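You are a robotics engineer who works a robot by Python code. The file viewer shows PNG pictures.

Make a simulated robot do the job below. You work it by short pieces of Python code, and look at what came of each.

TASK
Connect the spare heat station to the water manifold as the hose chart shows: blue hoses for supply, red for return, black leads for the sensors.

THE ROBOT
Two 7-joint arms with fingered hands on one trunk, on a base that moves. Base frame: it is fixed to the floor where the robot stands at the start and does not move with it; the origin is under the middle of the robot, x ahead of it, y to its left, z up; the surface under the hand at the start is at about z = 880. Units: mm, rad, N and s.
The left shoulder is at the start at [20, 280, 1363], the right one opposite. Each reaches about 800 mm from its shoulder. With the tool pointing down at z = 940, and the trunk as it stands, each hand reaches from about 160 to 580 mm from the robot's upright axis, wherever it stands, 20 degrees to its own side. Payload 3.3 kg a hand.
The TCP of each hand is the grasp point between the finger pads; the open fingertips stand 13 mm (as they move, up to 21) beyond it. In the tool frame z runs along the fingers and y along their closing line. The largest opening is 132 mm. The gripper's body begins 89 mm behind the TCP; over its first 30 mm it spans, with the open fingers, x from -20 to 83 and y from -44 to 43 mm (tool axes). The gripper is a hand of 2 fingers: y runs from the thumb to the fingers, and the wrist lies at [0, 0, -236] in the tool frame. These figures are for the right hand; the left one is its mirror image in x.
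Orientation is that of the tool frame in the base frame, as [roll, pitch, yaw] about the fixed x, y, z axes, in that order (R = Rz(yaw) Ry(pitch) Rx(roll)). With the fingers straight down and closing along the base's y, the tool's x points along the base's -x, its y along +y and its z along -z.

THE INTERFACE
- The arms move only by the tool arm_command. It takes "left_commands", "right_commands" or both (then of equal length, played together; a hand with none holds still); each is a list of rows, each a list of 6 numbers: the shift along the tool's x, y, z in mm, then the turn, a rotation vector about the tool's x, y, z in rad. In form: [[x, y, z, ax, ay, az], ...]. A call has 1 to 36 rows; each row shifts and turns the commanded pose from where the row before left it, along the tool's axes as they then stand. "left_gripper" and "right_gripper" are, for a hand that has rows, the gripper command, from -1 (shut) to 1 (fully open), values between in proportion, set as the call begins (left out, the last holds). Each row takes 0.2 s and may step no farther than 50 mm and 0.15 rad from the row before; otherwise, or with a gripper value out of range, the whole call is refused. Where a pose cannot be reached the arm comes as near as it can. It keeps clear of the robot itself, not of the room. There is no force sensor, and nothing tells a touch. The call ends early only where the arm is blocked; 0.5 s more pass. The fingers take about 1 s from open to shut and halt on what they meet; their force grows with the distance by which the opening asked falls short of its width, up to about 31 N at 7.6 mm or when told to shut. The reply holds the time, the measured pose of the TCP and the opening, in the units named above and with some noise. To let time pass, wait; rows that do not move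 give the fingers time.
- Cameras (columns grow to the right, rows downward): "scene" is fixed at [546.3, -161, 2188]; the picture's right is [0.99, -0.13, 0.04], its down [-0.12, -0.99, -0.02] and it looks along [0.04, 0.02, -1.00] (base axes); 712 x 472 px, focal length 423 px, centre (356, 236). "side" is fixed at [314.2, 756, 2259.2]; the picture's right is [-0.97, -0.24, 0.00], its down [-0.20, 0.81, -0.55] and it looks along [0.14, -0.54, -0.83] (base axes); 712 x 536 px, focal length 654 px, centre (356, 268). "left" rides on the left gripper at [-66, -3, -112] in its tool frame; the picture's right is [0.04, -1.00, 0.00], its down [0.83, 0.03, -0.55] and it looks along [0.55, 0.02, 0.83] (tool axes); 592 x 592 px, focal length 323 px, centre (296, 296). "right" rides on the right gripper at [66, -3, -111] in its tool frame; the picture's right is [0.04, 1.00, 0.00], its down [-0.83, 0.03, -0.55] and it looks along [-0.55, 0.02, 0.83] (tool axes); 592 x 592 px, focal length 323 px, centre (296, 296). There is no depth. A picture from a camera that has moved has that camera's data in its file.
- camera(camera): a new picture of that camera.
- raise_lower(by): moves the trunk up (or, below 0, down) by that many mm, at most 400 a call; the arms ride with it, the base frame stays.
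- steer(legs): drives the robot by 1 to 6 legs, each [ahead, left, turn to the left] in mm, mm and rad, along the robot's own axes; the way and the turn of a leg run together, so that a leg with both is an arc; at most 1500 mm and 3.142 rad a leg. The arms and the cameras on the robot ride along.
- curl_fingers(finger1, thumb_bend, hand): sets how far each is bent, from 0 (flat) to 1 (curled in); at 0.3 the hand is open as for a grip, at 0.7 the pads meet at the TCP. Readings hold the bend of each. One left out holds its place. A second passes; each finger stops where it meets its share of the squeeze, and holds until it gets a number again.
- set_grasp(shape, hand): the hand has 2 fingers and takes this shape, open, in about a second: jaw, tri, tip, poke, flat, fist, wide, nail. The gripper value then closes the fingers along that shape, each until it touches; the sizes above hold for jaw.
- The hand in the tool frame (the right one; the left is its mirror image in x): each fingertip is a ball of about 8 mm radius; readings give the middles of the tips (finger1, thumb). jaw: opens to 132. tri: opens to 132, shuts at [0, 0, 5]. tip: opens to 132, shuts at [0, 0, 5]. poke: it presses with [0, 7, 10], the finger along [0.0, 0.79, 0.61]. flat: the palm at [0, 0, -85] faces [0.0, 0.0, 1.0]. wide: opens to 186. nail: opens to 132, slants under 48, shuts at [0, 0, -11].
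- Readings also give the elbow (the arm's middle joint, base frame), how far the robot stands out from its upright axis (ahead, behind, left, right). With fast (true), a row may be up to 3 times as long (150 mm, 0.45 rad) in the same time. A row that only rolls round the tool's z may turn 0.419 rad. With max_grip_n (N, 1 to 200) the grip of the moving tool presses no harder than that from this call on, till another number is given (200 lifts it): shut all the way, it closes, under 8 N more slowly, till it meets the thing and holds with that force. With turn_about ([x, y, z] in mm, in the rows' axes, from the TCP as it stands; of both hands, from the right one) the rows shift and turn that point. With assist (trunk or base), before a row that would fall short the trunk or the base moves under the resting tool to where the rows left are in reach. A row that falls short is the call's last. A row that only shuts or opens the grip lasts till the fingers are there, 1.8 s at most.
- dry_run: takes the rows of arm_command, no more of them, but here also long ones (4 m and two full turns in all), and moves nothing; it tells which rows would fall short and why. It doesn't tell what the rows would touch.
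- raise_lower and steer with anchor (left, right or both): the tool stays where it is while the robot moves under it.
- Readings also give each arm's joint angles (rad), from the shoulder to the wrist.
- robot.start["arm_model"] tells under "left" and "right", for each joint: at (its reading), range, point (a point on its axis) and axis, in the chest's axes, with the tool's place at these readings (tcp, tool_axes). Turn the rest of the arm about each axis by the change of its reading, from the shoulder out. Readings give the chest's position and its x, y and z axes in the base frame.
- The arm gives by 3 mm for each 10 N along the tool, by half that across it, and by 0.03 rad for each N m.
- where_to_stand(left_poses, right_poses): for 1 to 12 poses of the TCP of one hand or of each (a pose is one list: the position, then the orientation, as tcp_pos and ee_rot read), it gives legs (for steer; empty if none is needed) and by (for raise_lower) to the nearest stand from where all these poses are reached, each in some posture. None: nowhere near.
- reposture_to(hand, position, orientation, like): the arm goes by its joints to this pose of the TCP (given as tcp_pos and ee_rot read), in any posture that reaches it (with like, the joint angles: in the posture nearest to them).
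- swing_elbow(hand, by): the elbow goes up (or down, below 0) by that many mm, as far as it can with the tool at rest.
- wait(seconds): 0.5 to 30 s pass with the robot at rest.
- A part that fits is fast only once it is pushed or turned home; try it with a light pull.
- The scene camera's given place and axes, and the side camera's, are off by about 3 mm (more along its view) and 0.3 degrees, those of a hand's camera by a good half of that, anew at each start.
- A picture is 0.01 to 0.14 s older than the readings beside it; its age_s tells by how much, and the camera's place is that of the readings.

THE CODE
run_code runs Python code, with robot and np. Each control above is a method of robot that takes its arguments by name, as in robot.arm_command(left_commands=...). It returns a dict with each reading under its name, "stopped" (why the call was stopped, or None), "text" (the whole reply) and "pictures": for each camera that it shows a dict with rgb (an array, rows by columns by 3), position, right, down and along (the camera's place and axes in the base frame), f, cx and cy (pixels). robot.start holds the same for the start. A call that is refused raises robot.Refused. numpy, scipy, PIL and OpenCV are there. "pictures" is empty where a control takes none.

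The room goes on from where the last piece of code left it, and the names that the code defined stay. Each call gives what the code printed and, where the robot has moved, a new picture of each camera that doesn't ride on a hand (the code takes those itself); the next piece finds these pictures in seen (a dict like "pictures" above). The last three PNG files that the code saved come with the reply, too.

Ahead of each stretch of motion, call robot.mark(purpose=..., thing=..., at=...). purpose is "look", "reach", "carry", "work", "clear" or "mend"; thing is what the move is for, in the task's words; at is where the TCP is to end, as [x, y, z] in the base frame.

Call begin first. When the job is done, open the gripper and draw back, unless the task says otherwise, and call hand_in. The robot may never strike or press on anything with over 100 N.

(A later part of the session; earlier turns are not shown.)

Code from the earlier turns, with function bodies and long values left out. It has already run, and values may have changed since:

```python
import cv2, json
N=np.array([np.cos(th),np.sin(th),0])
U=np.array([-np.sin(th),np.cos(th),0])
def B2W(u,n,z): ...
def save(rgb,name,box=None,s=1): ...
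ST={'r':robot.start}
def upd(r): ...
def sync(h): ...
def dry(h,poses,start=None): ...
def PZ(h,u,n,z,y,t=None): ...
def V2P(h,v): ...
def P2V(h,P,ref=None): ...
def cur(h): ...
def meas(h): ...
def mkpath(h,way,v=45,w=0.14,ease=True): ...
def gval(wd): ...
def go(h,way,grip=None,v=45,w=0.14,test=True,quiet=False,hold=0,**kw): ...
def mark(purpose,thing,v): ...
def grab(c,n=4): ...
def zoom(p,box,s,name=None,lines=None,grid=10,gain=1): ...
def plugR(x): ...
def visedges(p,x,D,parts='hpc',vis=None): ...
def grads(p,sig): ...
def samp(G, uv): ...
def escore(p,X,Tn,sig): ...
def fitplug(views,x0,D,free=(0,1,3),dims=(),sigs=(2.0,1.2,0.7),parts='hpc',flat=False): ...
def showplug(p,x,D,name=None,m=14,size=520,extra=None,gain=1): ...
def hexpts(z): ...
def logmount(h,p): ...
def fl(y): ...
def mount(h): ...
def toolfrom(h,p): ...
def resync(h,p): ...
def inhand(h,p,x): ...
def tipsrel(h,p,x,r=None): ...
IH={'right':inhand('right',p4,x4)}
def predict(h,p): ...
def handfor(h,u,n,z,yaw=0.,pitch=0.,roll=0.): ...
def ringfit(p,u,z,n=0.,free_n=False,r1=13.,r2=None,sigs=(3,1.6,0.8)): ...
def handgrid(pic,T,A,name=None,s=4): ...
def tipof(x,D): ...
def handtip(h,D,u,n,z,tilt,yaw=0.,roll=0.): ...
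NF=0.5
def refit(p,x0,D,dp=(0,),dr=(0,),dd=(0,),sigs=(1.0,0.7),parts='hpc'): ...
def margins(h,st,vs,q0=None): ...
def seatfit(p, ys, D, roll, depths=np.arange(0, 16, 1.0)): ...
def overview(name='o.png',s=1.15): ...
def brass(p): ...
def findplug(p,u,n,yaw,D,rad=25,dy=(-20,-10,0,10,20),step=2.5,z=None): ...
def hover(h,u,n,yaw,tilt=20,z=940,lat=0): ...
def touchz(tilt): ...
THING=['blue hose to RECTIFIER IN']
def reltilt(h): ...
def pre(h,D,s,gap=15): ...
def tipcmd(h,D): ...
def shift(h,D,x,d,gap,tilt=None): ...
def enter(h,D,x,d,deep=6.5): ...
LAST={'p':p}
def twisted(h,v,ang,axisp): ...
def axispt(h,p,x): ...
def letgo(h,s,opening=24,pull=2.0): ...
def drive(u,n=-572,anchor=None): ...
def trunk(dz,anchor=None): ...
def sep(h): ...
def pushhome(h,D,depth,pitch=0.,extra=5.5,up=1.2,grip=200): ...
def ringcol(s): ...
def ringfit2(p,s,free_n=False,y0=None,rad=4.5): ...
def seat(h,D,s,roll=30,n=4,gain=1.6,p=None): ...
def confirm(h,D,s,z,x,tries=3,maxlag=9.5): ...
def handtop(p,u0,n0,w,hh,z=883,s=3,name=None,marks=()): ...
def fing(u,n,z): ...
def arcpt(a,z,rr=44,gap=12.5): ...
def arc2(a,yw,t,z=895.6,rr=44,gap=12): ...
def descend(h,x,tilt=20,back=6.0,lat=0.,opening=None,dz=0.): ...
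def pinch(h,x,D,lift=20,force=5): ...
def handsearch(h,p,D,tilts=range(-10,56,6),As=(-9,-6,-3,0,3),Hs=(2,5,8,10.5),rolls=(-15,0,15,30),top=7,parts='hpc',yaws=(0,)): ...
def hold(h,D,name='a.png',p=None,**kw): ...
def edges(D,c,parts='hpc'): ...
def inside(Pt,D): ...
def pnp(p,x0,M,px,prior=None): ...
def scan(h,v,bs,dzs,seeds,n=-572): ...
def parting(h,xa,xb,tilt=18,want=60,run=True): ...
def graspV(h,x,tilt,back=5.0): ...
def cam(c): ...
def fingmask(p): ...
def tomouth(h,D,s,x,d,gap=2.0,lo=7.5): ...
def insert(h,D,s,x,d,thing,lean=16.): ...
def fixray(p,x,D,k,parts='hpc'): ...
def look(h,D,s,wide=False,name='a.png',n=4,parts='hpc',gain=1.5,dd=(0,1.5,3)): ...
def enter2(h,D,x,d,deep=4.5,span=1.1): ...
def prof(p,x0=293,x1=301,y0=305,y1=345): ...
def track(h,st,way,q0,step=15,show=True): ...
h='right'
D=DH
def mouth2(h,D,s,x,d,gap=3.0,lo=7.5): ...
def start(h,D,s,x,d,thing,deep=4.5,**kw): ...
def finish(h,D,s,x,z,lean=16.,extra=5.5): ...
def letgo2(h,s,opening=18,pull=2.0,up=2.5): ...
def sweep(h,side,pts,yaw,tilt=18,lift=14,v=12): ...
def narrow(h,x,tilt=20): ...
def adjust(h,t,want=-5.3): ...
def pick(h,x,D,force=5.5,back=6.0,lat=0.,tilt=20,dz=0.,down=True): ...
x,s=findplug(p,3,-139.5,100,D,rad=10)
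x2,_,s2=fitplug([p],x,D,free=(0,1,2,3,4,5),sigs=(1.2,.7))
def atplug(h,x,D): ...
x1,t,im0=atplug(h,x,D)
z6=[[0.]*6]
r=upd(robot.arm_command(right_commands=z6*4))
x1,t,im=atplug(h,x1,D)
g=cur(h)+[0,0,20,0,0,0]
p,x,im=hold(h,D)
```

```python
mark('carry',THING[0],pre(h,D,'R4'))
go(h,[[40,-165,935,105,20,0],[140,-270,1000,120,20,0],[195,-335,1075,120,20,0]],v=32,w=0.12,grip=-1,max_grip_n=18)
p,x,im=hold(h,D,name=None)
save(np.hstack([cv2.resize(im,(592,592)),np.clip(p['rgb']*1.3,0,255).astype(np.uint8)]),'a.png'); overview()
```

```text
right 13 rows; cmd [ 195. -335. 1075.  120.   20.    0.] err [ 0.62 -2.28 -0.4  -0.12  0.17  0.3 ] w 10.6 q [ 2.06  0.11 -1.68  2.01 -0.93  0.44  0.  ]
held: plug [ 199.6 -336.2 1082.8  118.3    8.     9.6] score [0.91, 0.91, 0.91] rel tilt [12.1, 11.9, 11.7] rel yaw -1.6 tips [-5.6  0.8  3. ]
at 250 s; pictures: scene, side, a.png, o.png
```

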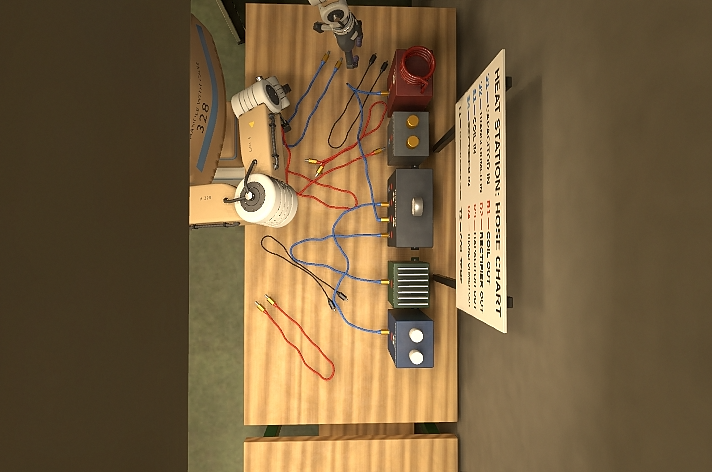

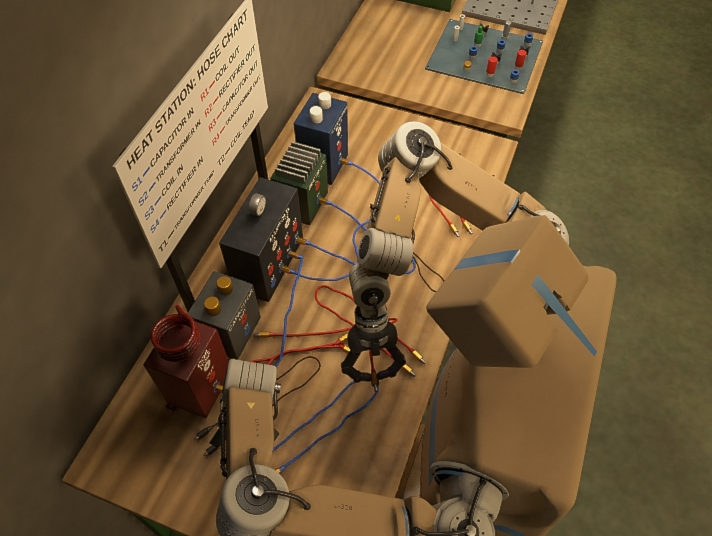

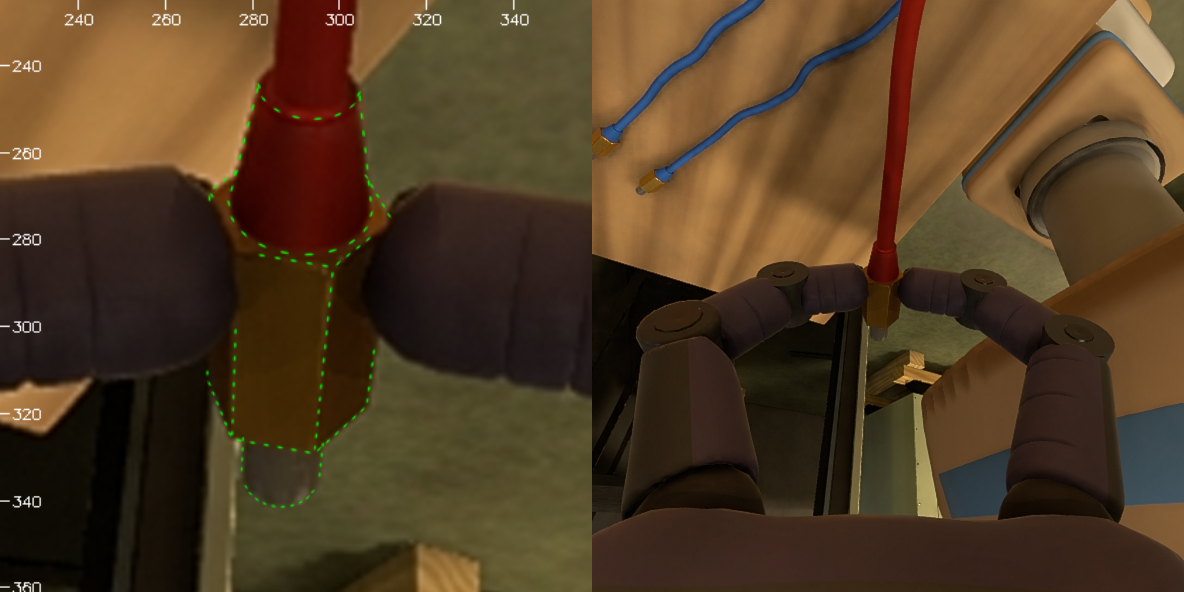

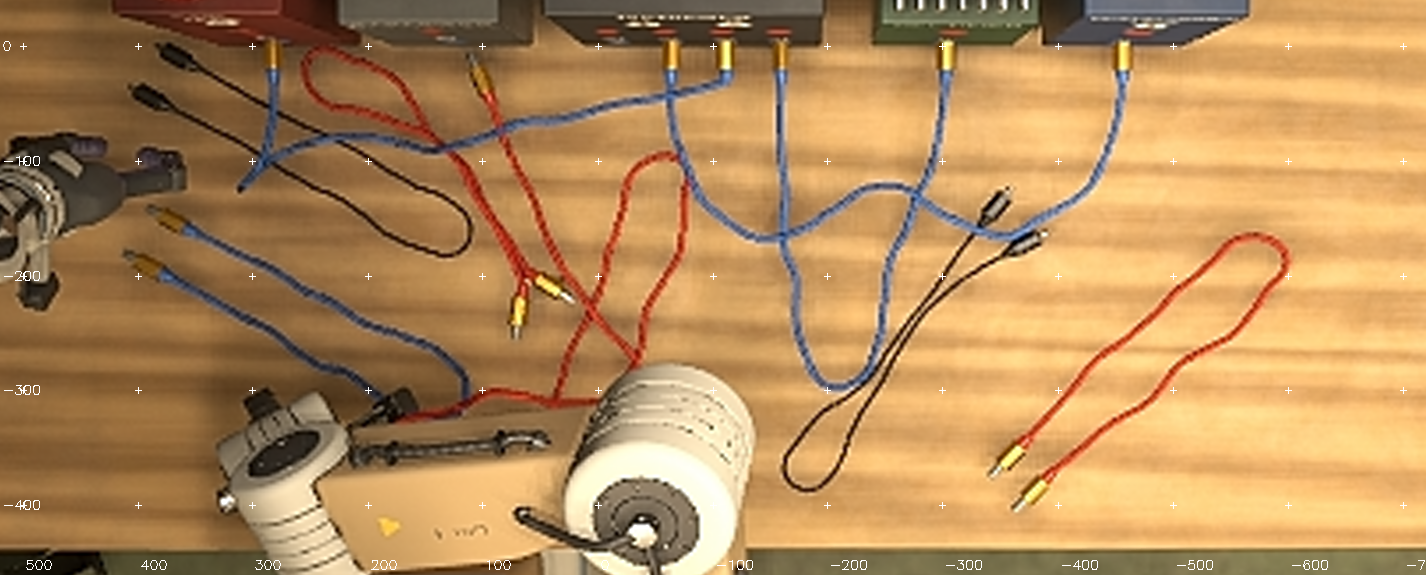

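```python
THING[0]='red hose plug for TRANSFORMER OUT'
mark('carry',THING[0],pre(h,D,'traO'))
go(h,[[80,-335,1110,85,20,0],[-90,-300,1100,40,20,0]],v=35,w=0.12)
p=grab(h,1); save(np.clip(p['rgb']*1.3,0,255).astype(np.uint8),'a.png'); overview()
```

```text
DRY: right hand would fall short: row 7, 8, 9, 10 (row 7: joint 4 at its end (1 is at the shoulder); short by 7.0 mm and 0.035 rad; the last pose is in reach with the trunk moved by -100.0 mm; with assist the robot looks for a place from which the rows are in reach)
Traceback (most recent call last):
  File "code123", line 3, in <module>
    go(h,[[80,-335,1110,85,20,0],[-90,-300,1100,40,20,0]],v=35,w=0.12)
    ~~^^^^^^^^^^^^^^^^^^^^^^^^^^^^^^^^^^^^^^^^^^^^^^^^^^^^^^^^^^^^^^^^
  File "code14", line 32, in go
    if not t.startswith('every'): print('DRY:',t); raise RuntimeError('not in reach')
                                                   ^^^^^^^^^^^^^^^^^^^^^^^^^^^^^^^^^^
RuntimeError: not in reach
at 250 s; pictures: scene, side
```

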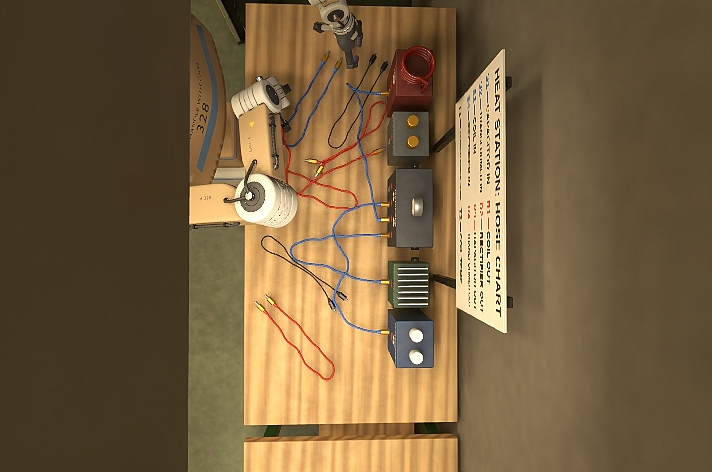

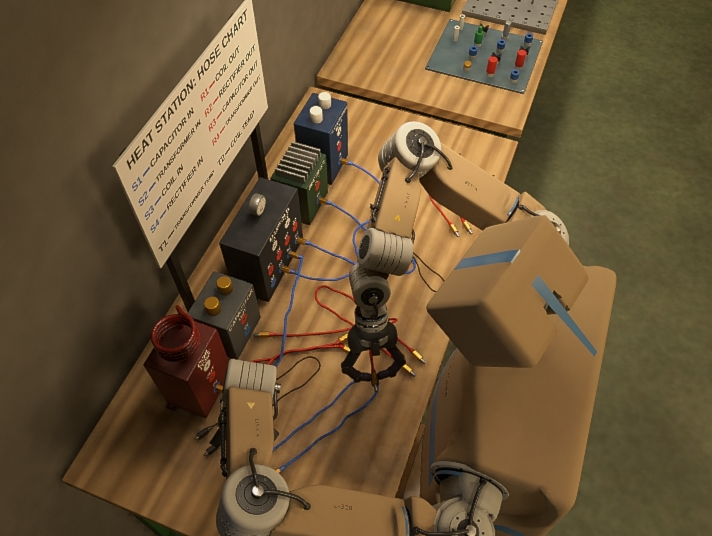

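```python
drive(0)
print(cur(h).round(1))
go(h,[[-100,-275,1100,75,20,0],[-270,-235,1100,35,20,0]],v=35,w=0.12)
p=grab(h,1); save(np.clip(p['rgb']*1.3,0,255).astype(np.uint8),'a.png'); overview()
```

```text
stand [  -1.25 -568.87 -101.8     0.01]
[  15.6 -332.8 1073.3  119.8   19.8   -0.1]
right 15 rows; cmd [-270. -235. 1100.   35.   20.    0.] err [ 0.23 -0.04  0.9   0.25 -0.29  0.14] w 9.0 q [ 2.33  1.02 -1.84  2.41 -1.28  0.28  0.85]
at 256 s; pictures: scene, side, a.png, o.png
```

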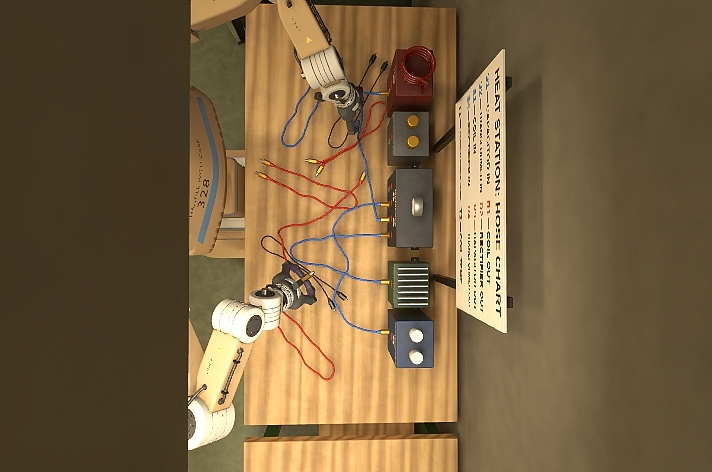

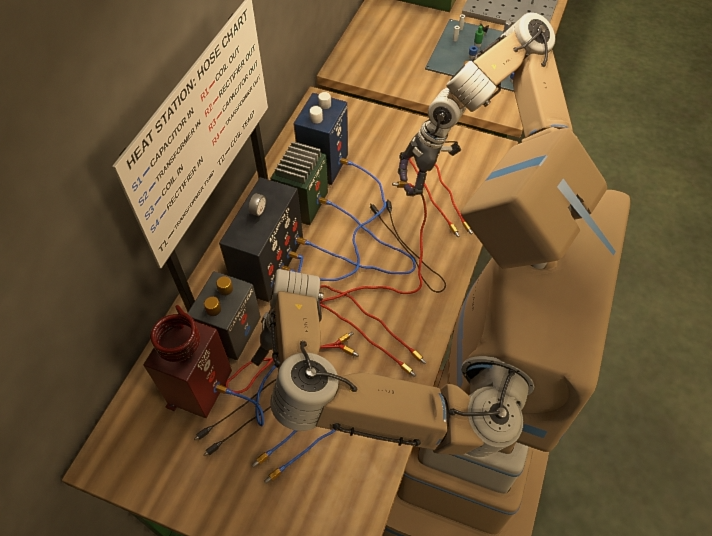

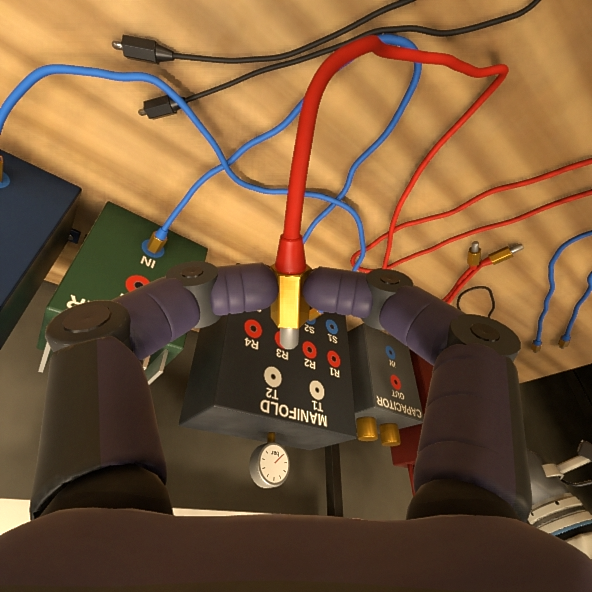

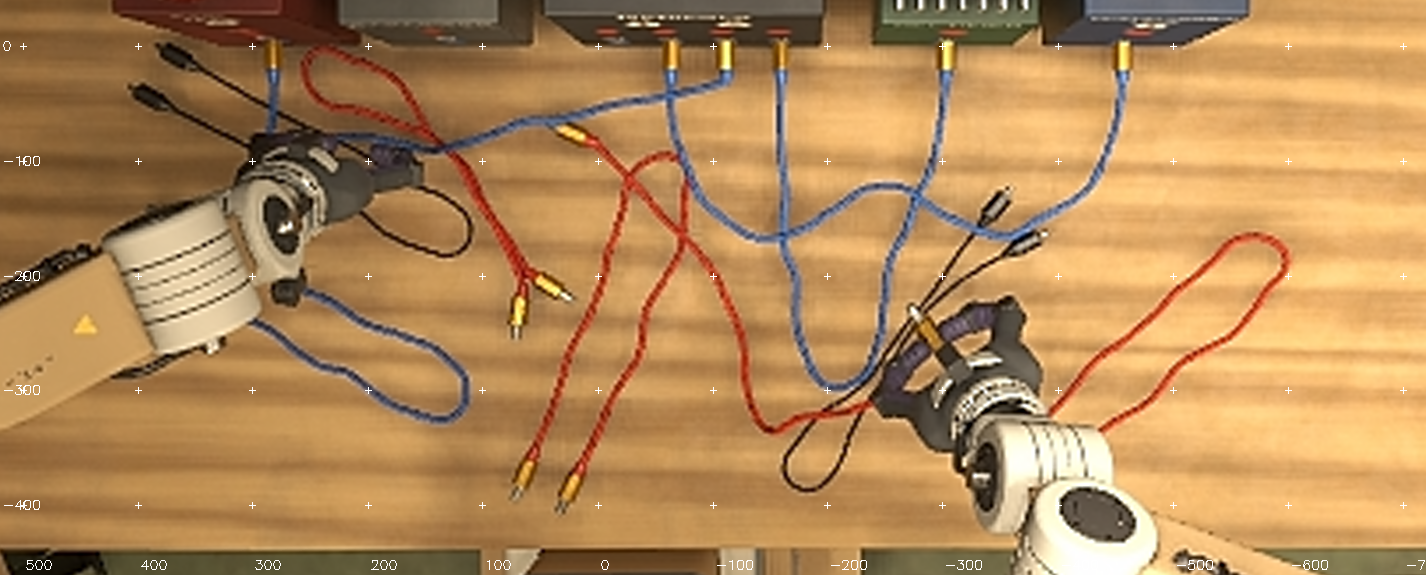

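```python
go(h,[[-390,-240,1085,15,20,0],[-475,-235,1060,0,20,0]],v=35,w=0.12)
p=grab(h,1); save(np.clip(p['rgb']*1.3,0,255).astype(np.uint8),'a.png'); overview()
```

```text
DRY: right hand would fall short: row 7 (row 7: joint 3, 5 at its end (1 is at the shoulder); short by 20.0 mm and 0.07 rad; another posture of the arm reaches the last pose; with assist the robot looks for a place from which the rows are in reach)
Traceback (most recent call last):
  File "code125", line 1, in <module>
    go(h,[[-390,-240,1085,15,20,0],[-475,-235,1060,0,20,0]],v=35,w=0.12)
    ~~^^^^^^^^^^^^^^^^^^^^^^^^^^^^^^^^^^^^^^^^^^^^^^^^^^^^^^^^^^^^^^^^^^
  File "code14", line 32, in go
    if not t.startswith('every'): print('DRY:',t); raise RuntimeError('not in reach')
                                                   ^^^^^^^^^^^^^^^^^^^^^^^^^^^^^^^^^^
RuntimeError: not in reach
at 256 s; pictures: scene, side
```

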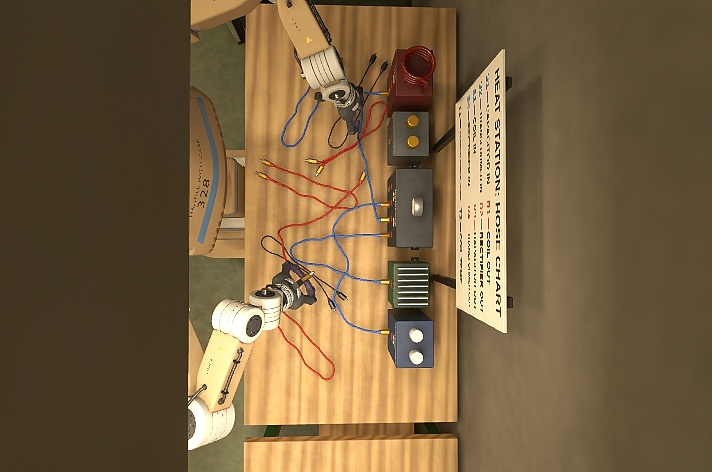

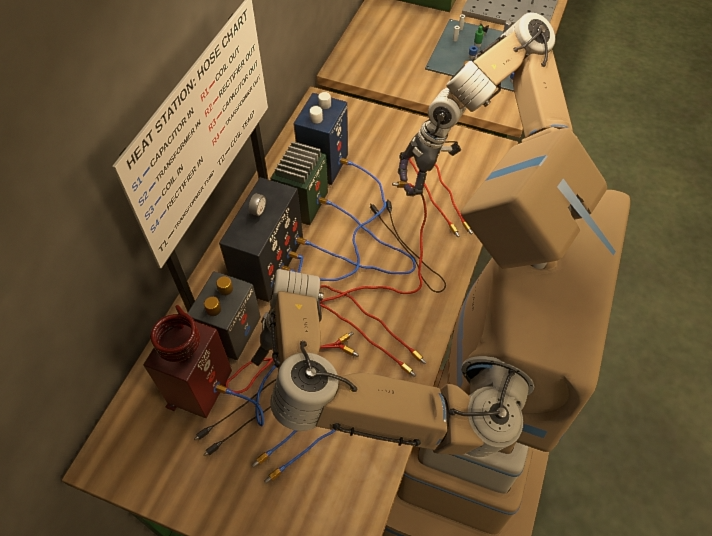

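```python
drive(-100)
go(h,[[-430,-228,1085,15,20,0],[-470,-215,1060,3,20,0]],v=35,w=0.12)
p=grab(h,1); save(np.clip(p['rgb']*1.3,0,255).astype(np.uint8),'a.png'); overview()
```

```text
stand [-103.83 -572.73 -101.4     0.01]
right 6 rows; cmd [-470. -215. 1060.    3.   20.    0.] err [ 1.04  1.33  1.7   0.04  0.05 -0.03] w 8.7 q [ 2.38  1.16 -2.09  2.35 -1.36  0.05  1.11]
at 259 s; pictures: scene, side, a.png, o.png
```

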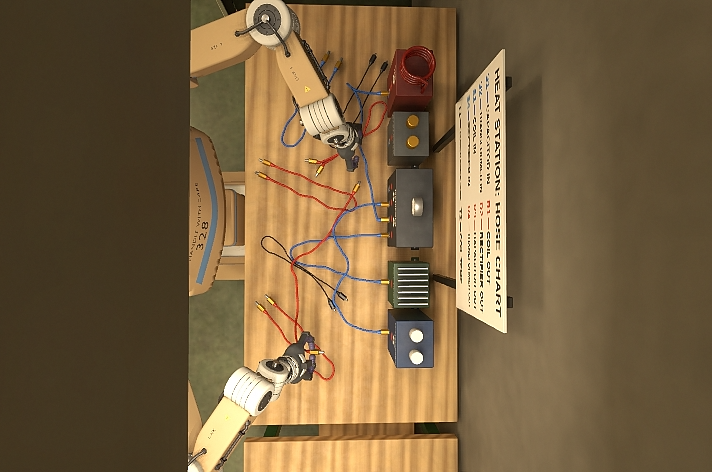

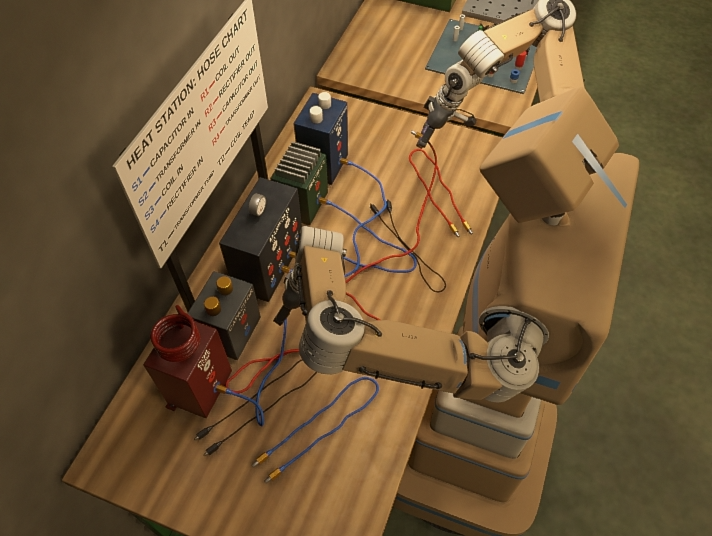

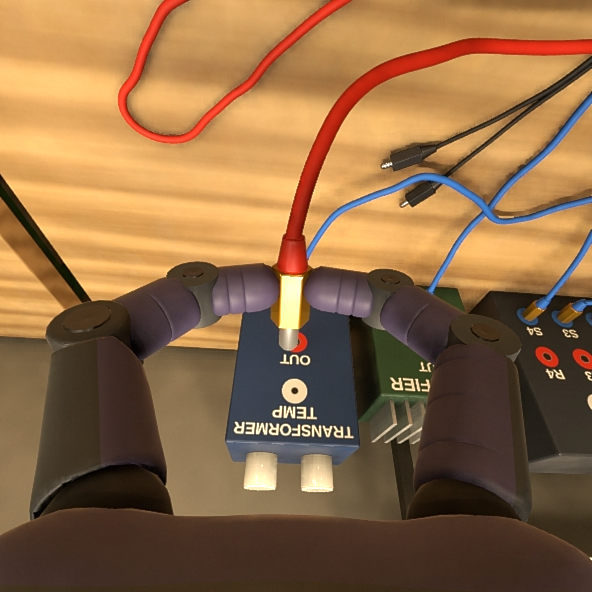

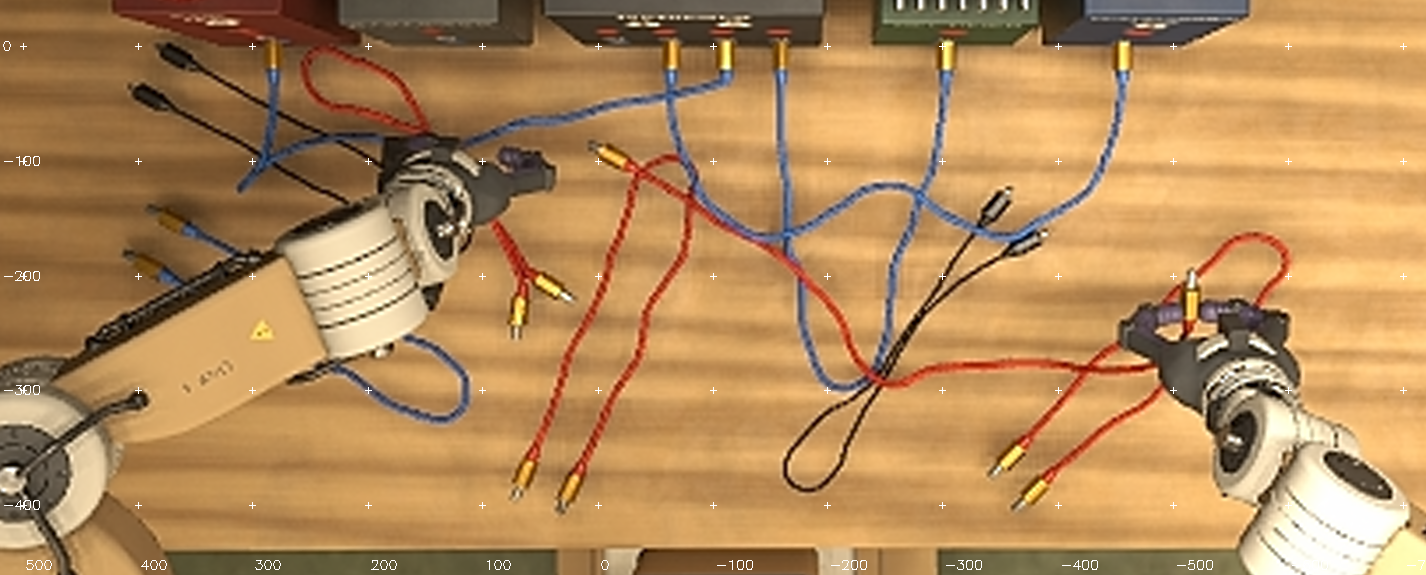

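```python
p,x,im=hold(h,D,name=None)
g=pre(h,D,'traO',gap=18); print(g.round(1))
go(h,[[-458,-130,1010,1,g[4],0],g+[0,-14,5,0,0,0],g],v=30,w=0.12)
p,x,d,im=look(h,D,'traO',wide=True,name=None)
save(np.hstack([cv2.resize(im,(592,592)),np.clip(p['rgb']*1.4,0,255).astype(np.uint8)]),'a.png'); overview()
```

```text
held: plug [-470.1 -210.2 1069.     2.3   23.     1. ] score [1.4, 1.4, 1.4] rel tilt [-3.0, -2.9, -2.9] rel yaw -0.7 tips [-6.   0.4  6. ]
[-448.2  -47.1  961.3    0.8   15.     0. ]
right 9 rows; cmd [-448.2  -47.1  961.3    0.8   15.     0. ] err [ 2.1   0.22  0.87  0.16  0.07 -0.2 ] w 6.9 q [ 1.9   0.62 -2.2   1.4  -0.99  0.14  0.8 ]
score 1.02 tip-hole [  2.9 -15.8  -0.2] off ray [ 2.8 -9.2] yaw -0.4 pitch 19.5 roll 1 rel -4.5 tips [-6.8  0.5  8. ] raw h 8.0 ring [-450.5  976.4] -2.7 0.59 hand [-446.1  -46.5  962.4    1.    15.    -0.2]
at 262 s; pictures: scene, side, a.png, o.png
```

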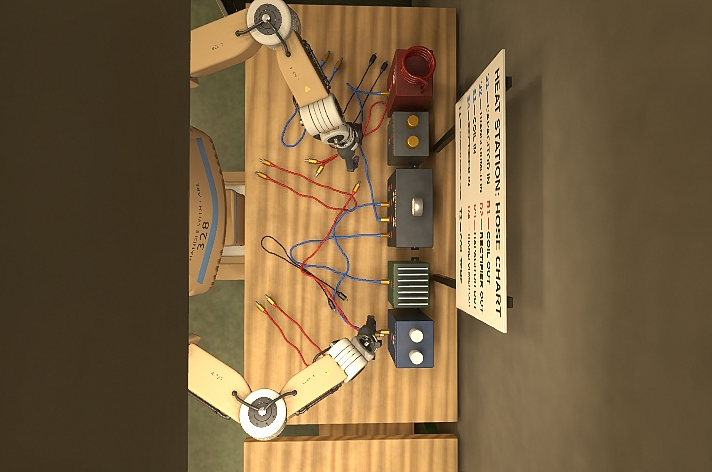

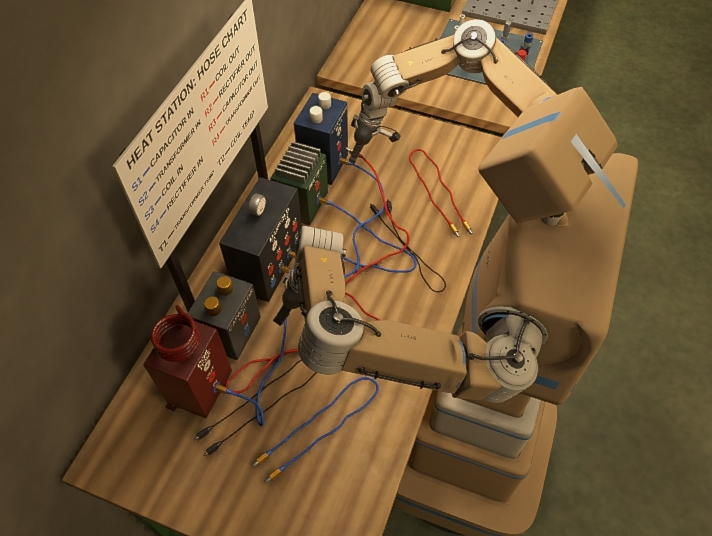

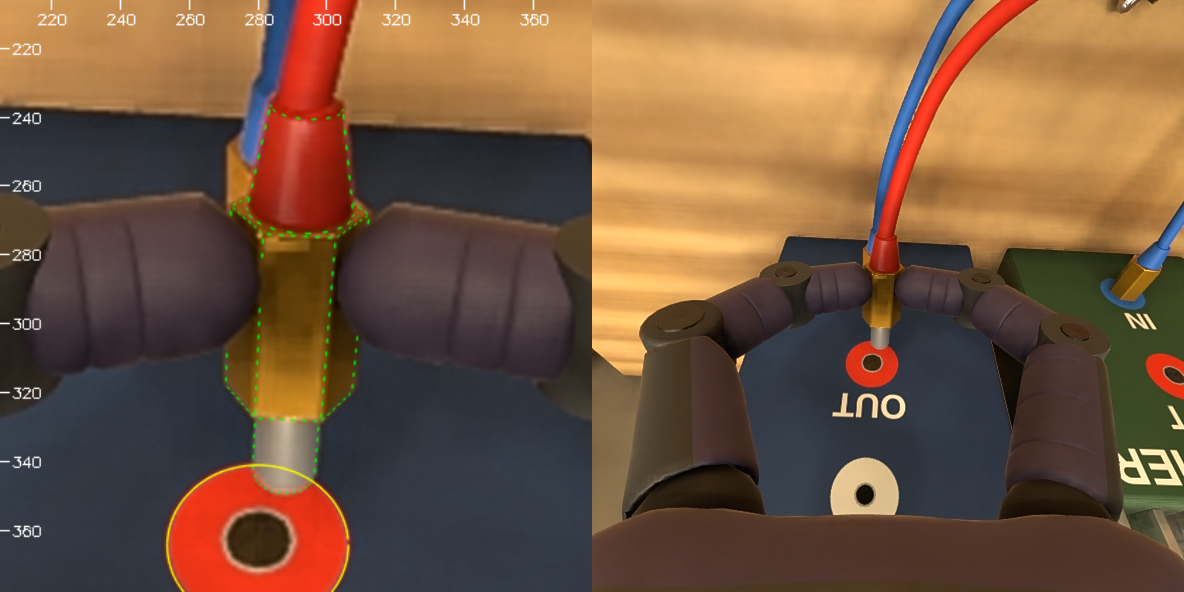

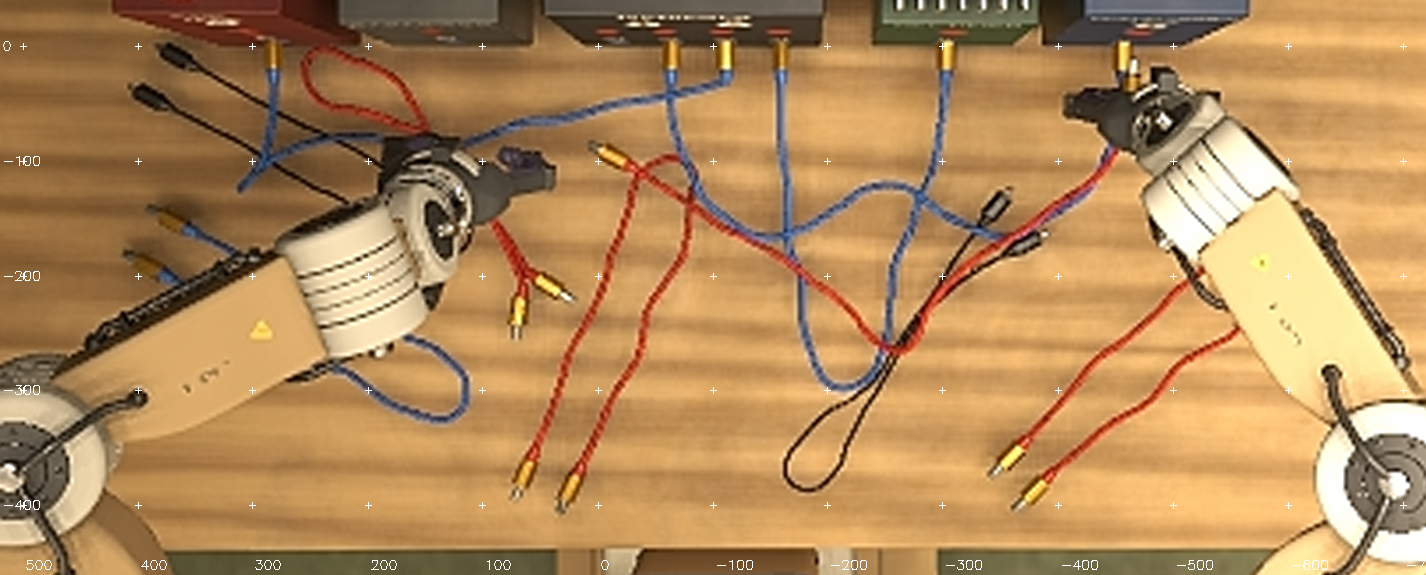

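```python
def look(h,D,s,wide=False,name='a.png',n=4,parts='hpc',gain=1.5,dd=(0,1.5,3),hmax=None):
    cam(h); p=fingmask(grab(h,n)); x0=predict(h,p); tv=P2V(h,toolfrom(h,p))
    res=refit(p,x0,D,(0,),(0,),dd if h=='left' else (-1.5,0,1.5),parts=parts)
    if wide: rt=tv[4]-x0[4]; res+=handsearch(h,p,D,tilts=np.arange(max(-12,rt-24),rt+13,6),parts=parts,top=5); res.sort(key=lambda a:-a[0])
    s_,x=res[0]; h0=np.mean(tipsrel(h,p,x),0)[2]
    x=fixray(p,x,D,float(np.clip(((hmax or (4.7 if h=='left' else 5.2))-h0)/0.8,-4,0)),parts)
    x[5]=(x[5]+30)%60-30; IH[h]=inhand(h,p,x)
    ys,sc,X=ringfit2(p,s,rad=6); y2,sc2,_=ringfit2(p,s,free_n=True,y0=ys,rad=0.1)
    hole=np.array([ys[0],ys[2],ys[1]])
    if abs(y2[2]-NF)<4: hole=(hole+np.array([y2[0],y2[2],y2[1]]))/2
    d=tipof(x,D)-hole; LAST['p']=p; r_=B2W(*hole)-p['position']; LAST['ray']=np.array([r_@U,r_@N,r_[2]])/(r_@N)
    print('score %.2f tip-hole'%s_,d.round(1),'off ray',(d-LAST['ray']*d[1])[[0,2]].round(1),'yaw %.1f pitch %.1f roll %.0f rel %.1f'%(x[3],x[4],x[5],tv[4]-x[4]),'tips',np.mean(tipsrel(h,p,x),0).round(1),'raw h %.1f'%h0,'ring',ys[:2].round(1),round(y2[2],1),round(sc,2),'hand',tv.round(1))
    im=showplug(p,x,D,size=420,m=30,extra=[(X,(255,255,0))],gain=gain)
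    if name: save(im,name)
    return p,x,d,im
p,x,d,im=look(h,D,'traO',name=None)
p,x,z=start(h,D,'traO',x,d,THING[0],lo=2.5,deep=5.0)
```

```text
score 1.01 tip-hole [  3.  -16.6   0.3] off ray [ 2.8 -9.2] yaw -0.3 pitch 17.5 roll 2 rel -2.4 tips [-5.1  0.5  4.8] raw h 8.0 ring [-450.5  976.4] -2.7 0.59 hand [-446.1  -46.5  962.4    1.    15.    -0.2]
score 0.93 tip-hole [-0.8 -2.2 -0.1] off ray [-0.8 -2.3] yaw -0.8 pitch 6.6 roll -1 rel -3.6 tips [-5.3  0.5  5.1] raw h 5.7 ring [-450.4  978.3] -0.8 0.59 hand [-449.6  -33.7  969.9    0.9    2.9   -0.2]
right 6 rows; cmd [-450.6  -28.9  969.9    1.1    2.5    0. ] err [ 1.73 -0.33 -0.27 -0.18  0.32 -0.21] w 7.0 q [ 1.79  0.27 -2.36  0.7  -1.16  0.65  0.5 ]
depth 1.4 yaw -2.0 pitch 4.8 roll 1 score 0.90 tips [-5.2  0.7  6.8] ring [-450.3  976.5] 0.56 hand [-447.8  -29.5  970.3    0.9    2.9   -0.2]
at 266 s; pictures: scene, side, a.png
```

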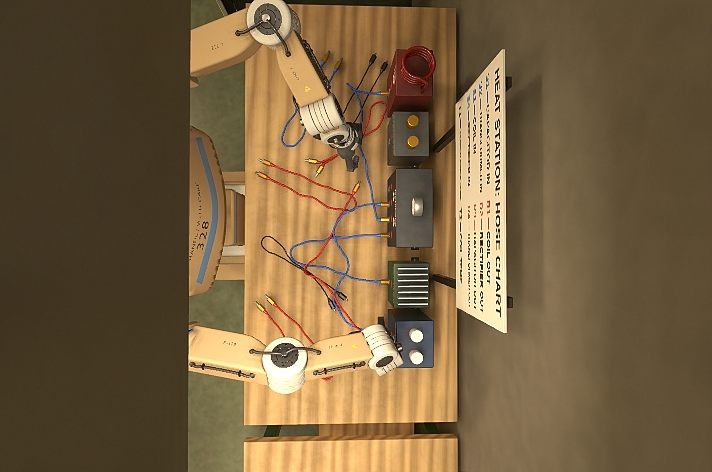

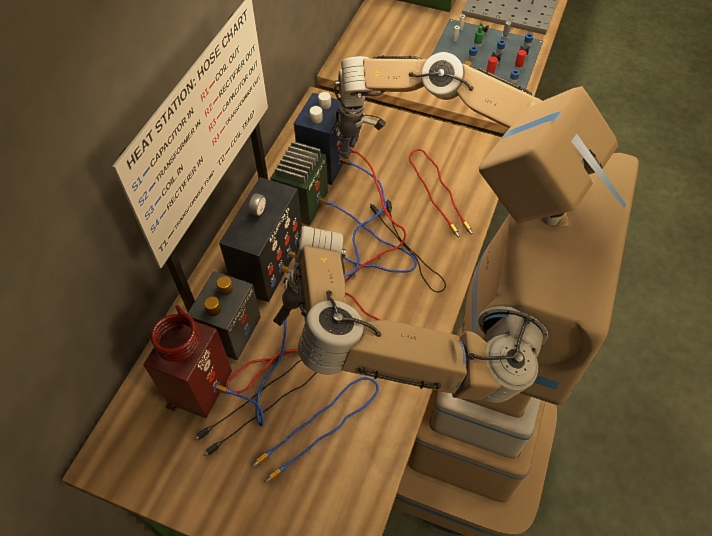

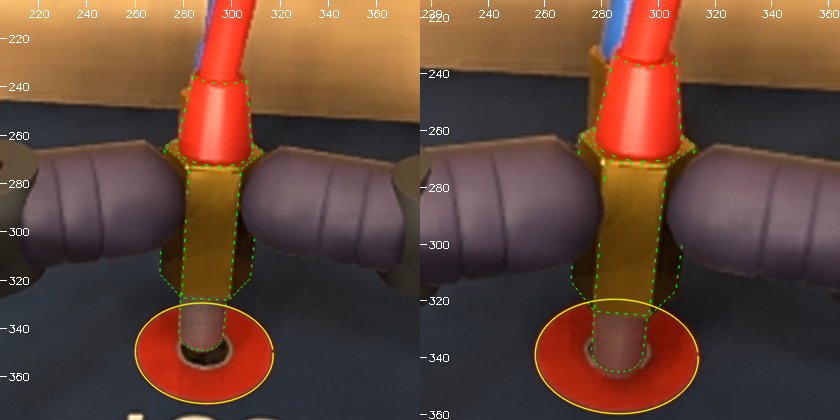

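```python
p=fingmask(grab(h,10)); print(meas(h).round(1),cur(h).round(1))
im=zoom(p,(250,300,325,375),10,None,[],grid=20,gain=2.0); save(im,'a.png')
```

```text
[-448.8  -29.2  969.6    0.9    2.9   -0.2] [-450.6  -28.9  969.9    1.1    2.5    0. ]
at 266 s; pictures: a.png
```

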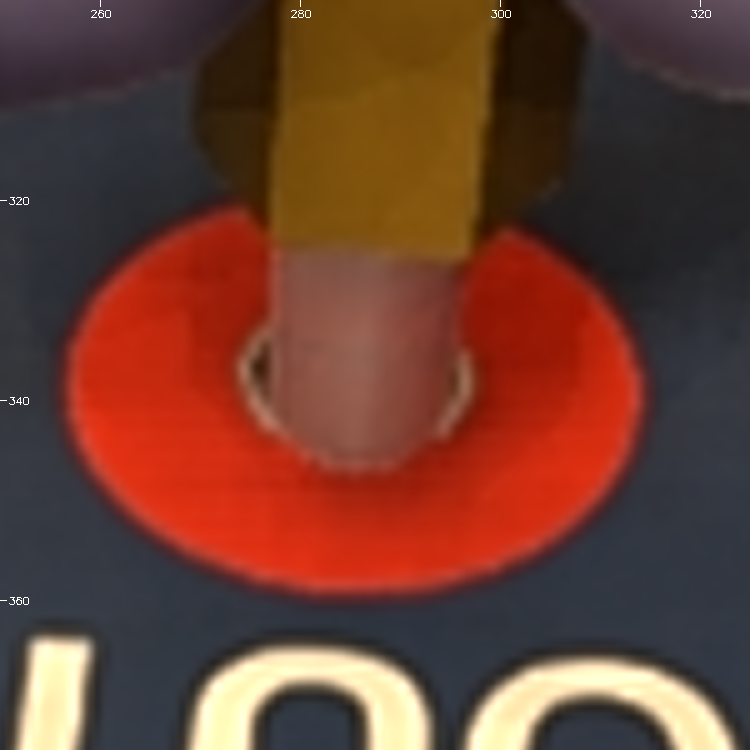

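```python
def ringcam(h,p,s):
    ys,sc,X=ringfit2(p,s,rad=6); y2,sc2,_=ringfit2(p,s,free_n=True,y0=ys,rad=0.1)
    r_=B2W(y2[0],y2[2],y2[1])-p['position']; return np.array([r_@U,r_@N,r_[2]])
R0=ringcam(h,p,'traO'); p,x0_,d0_,im0=look(h,D,'traO',name=None)
mark('mend',THING[0],cur(h)+[0,-3,-1,0,0,0])
go(h,[cur(h)+[-0.3,-3.2,-0.8,0,0,0]],v=3,hold=1)
p,x,d,im=look(h,D,'traO',name=None); R1=ringcam(h,p,'traO'); print('hand moved',(R0-R1).round(2))
save(zoom(p,(250,300,325,375),10,None,[],grid=20,gain=2.0),'a.png')
```

```text
score 0.87 tip-hole [0.2 1.7 1. ] off ray [0.2 2.8] yaw -1.7 pitch 5.5 roll 2 rel -2.6 tips [-4.5  0.7  5.2] raw h 5.6 ring [-450.3  976.5] -1.8 0.56 hand [-447.8  -29.5  970.3    0.9    2.9   -0.2]
right 3 rows; cmd [-450.9  -32.1  969.1    1.1    2.5    0. ] err [ 3.09  1.63  1.53 -0.19  0.32 -0.32] w 6.9 q [ 1.8   0.29 -2.33  0.74 -1.17  0.62  0.51]
score 0.89 tip-hole [-0.1  0.3 -0.3] off ray [-0.1  0. ] yaw -1.5 pitch 3.4 roll 2 rel -0.5 tips [-4.6  0.9  5. ] raw h 5.5 ring [-449.9  975.8] -1.3 0.57 hand [-447.6  -30.7  969.1    1.     2.8   -0.2]
hand moved [-0.23 -1.54  0.08]
at 267 s; pictures: scene, side, a.png
```

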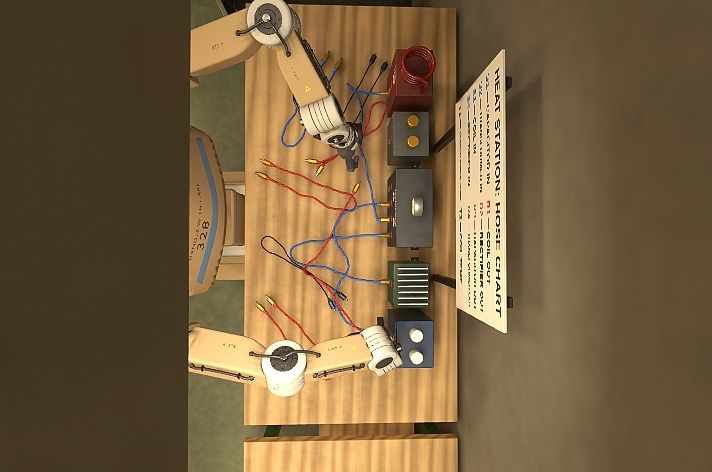

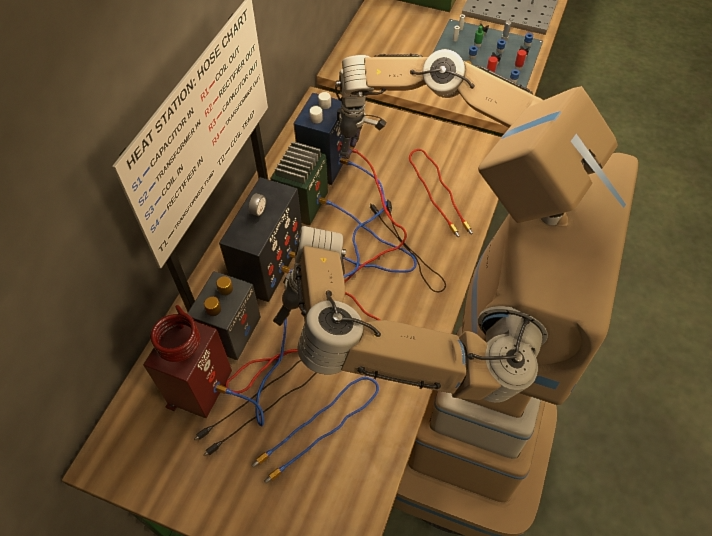

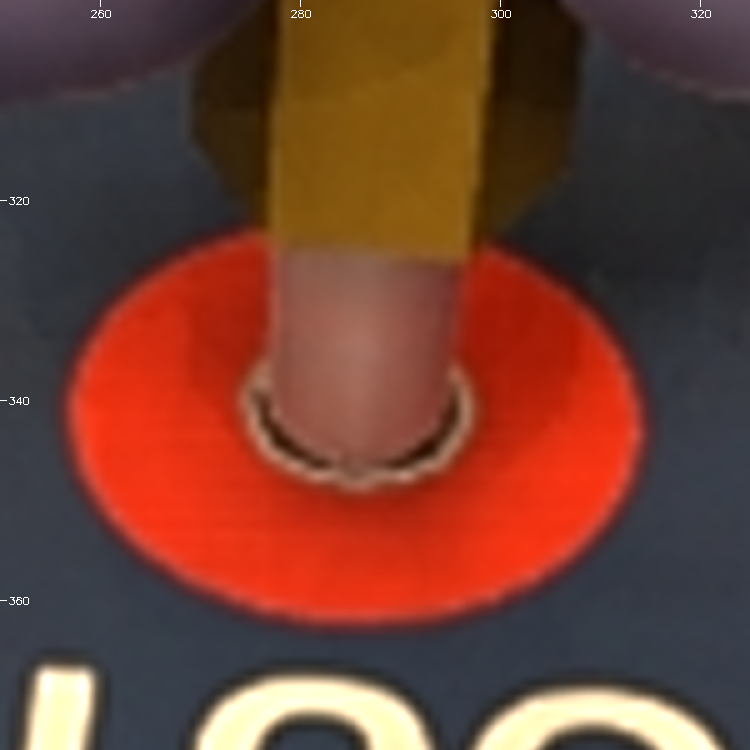

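```python
c=cur(h); mark('work',THING[0],c+[0,15,0,0,0,0])
go(h,[c+[0,1.5,-1.2,0,0,0],c+[0,3.5,-1.5,0,0,0],c+[0,7.5,-0.6,0,0,0]],v=2.5,hold=1)
p,x,z,im=seat(h,D,'traO',roll=x[5]); LAST['p']=p; R2=ringcam(h,p,'traO'); print('hand moved',(R1-R2).round(2))
save(zoom(p,(250,290,325,365),8,None,[],grid=20,gain=2.0),'a.png')
```

```text
right 6 rows; cmd [-450.9  -24.6  968.5    1.1    2.5    0. ] err [ 1.91  0.83  0.33 -0.23  0.1  -0.03] w 6.6 q [ 1.77  0.22 -2.44  0.61 -1.13  0.74  0.49]
depth 3.6 yaw -0.0 pitch -0.6 roll 3 score 0.92 tips [-1.6  0.6  1.7] ring [-449.3  977.5] 0.58 hand [-447.9  -23.2  969.     1.1    2.6   -0.2]
hand moved [-0.98  6.82 -0.57]
at 268 s; pictures: scene, side, a.png
```

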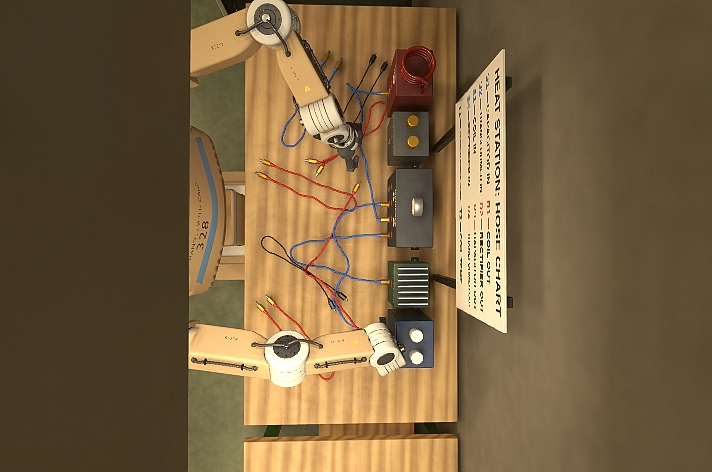

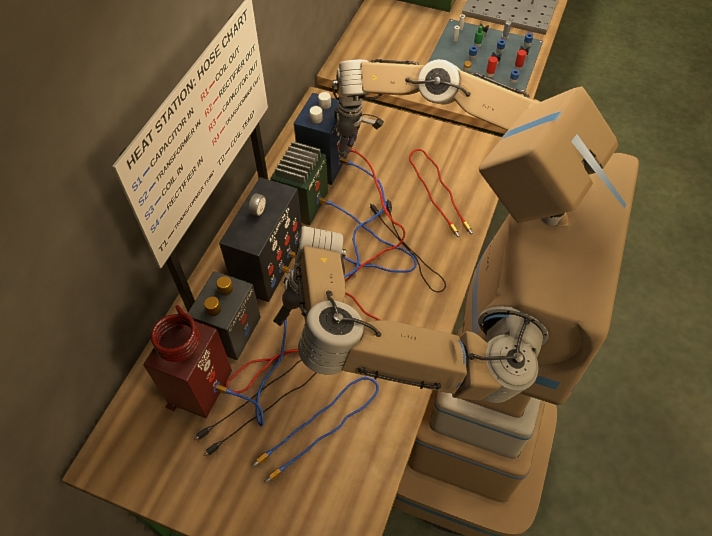

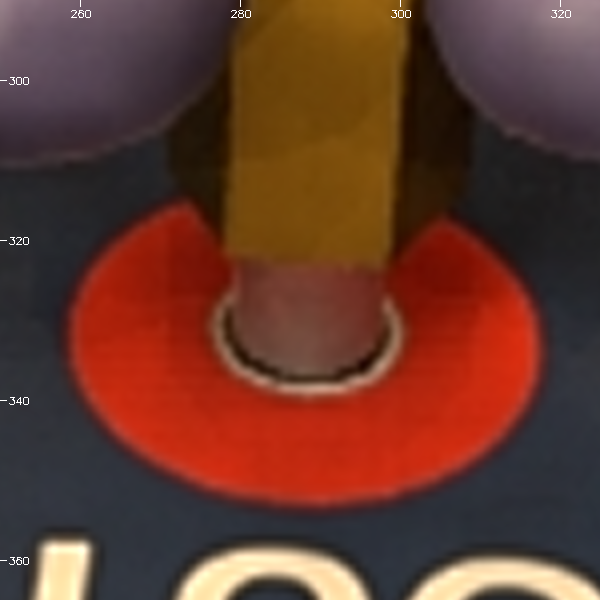

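```python
def finish(h,D,s,x,z,lean=16.,extra=5.5):
    ims=[]
    try:
        c=cur(h); tips=np.mean(tipsrel(h,LAST['p'],x),0); arm=D['L']/2+D['pl']-tips[0]-z[0]
        rise=arm*np.sin(np.radians(z[2])); du=arm*np.sin(np.radians(z[1])); adv=max(0.5,3.8-z[0]); dt=max(0,lean-c[4])
        # the fingertips are 11 mm above the TCP: keep them on their line while leaning
        e=c+[du,adv+11*np.radians(dt),rise+0.3,0,dt,0]
        go(h,[c+[du*.6,adv*.6,rise*.6,0,0,0],e],v=3,w=0.07,hold=0 if dt>=1 else 2,quiet=True,grip=-1,max_grip_n=200 if dt<1 else 14)
        if dt>=1: go(h,[e],hold=1,grip=-1,max_grip_n=200,quiet=True)
        p,x,z,im=seat(h,D,s,roll=x[5]); ims.append(im)
        assert z[0]>2.5 and abs(z[2])<5 and abs(z[1])<4,'not entered'
        pushhome(h,D,z[0],z[2],extra=extra,up=1.2 if h=='right' else 2.2)
        p,x,z,im=seat(h,D,s,roll=x[5]); ims.append(im)
        ok,z,im=confirm(h,D,s,z,x,maxlag=9); ims.append(im); print('HOME' if ok else 'NOT SURE')
        return ok,x,z
    finally:
        if ims: save(np.hstack(ims),'a.png')
ok,x,z=finish(h,D,'traO',x,z,lean=13)
```

```text
depth 3.6 yaw 0.6 pitch 1.8 roll 3 score 0.89 tips [-1.3  1.   1.3] ring [-450.2  978.9] 0.62 hand [-448.6  -21.1  969.4    1.2   13.    -0.1]
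right 8 rows; cmd [-450.9   -6.2  970.4    1.1   13.     0. ] err [ 2.16 -8.46 -0.28  0.15 -0.68 -0.09] w 4.9 q [ 1.78  0.48 -2.06  0.97 -1.14  0.26  0.55]
depth 12.9 yaw 0.8 pitch -0.2 roll 4 score 0.90 tips [-2.3  1.5  2.5] ring [-450.1  975.8] 0.61 hand [-448.8  -12.5  968.4    1.3   12.4   -0.1]
right 2 rows; cmd [-450.6   -5.6  970.3    1.1   13.     0. ] err [ 1.86 -9.   -0.18  0.15 -0.8  -0.09] w 4.9 q [ 1.78  0.47 -2.07  0.96 -1.14  0.27  0.55]
depth 12.9 yaw 0.7 pitch -0.3 roll 4 score 0.90 tips [-2.3  1.5  2.4] ring [-450.1  975.8] 0.61 hand [-448.9  -12.5  968.4    1.3   12.3   -0.1]
HOME
at 272 s; pictures: scene, side, a.png
```

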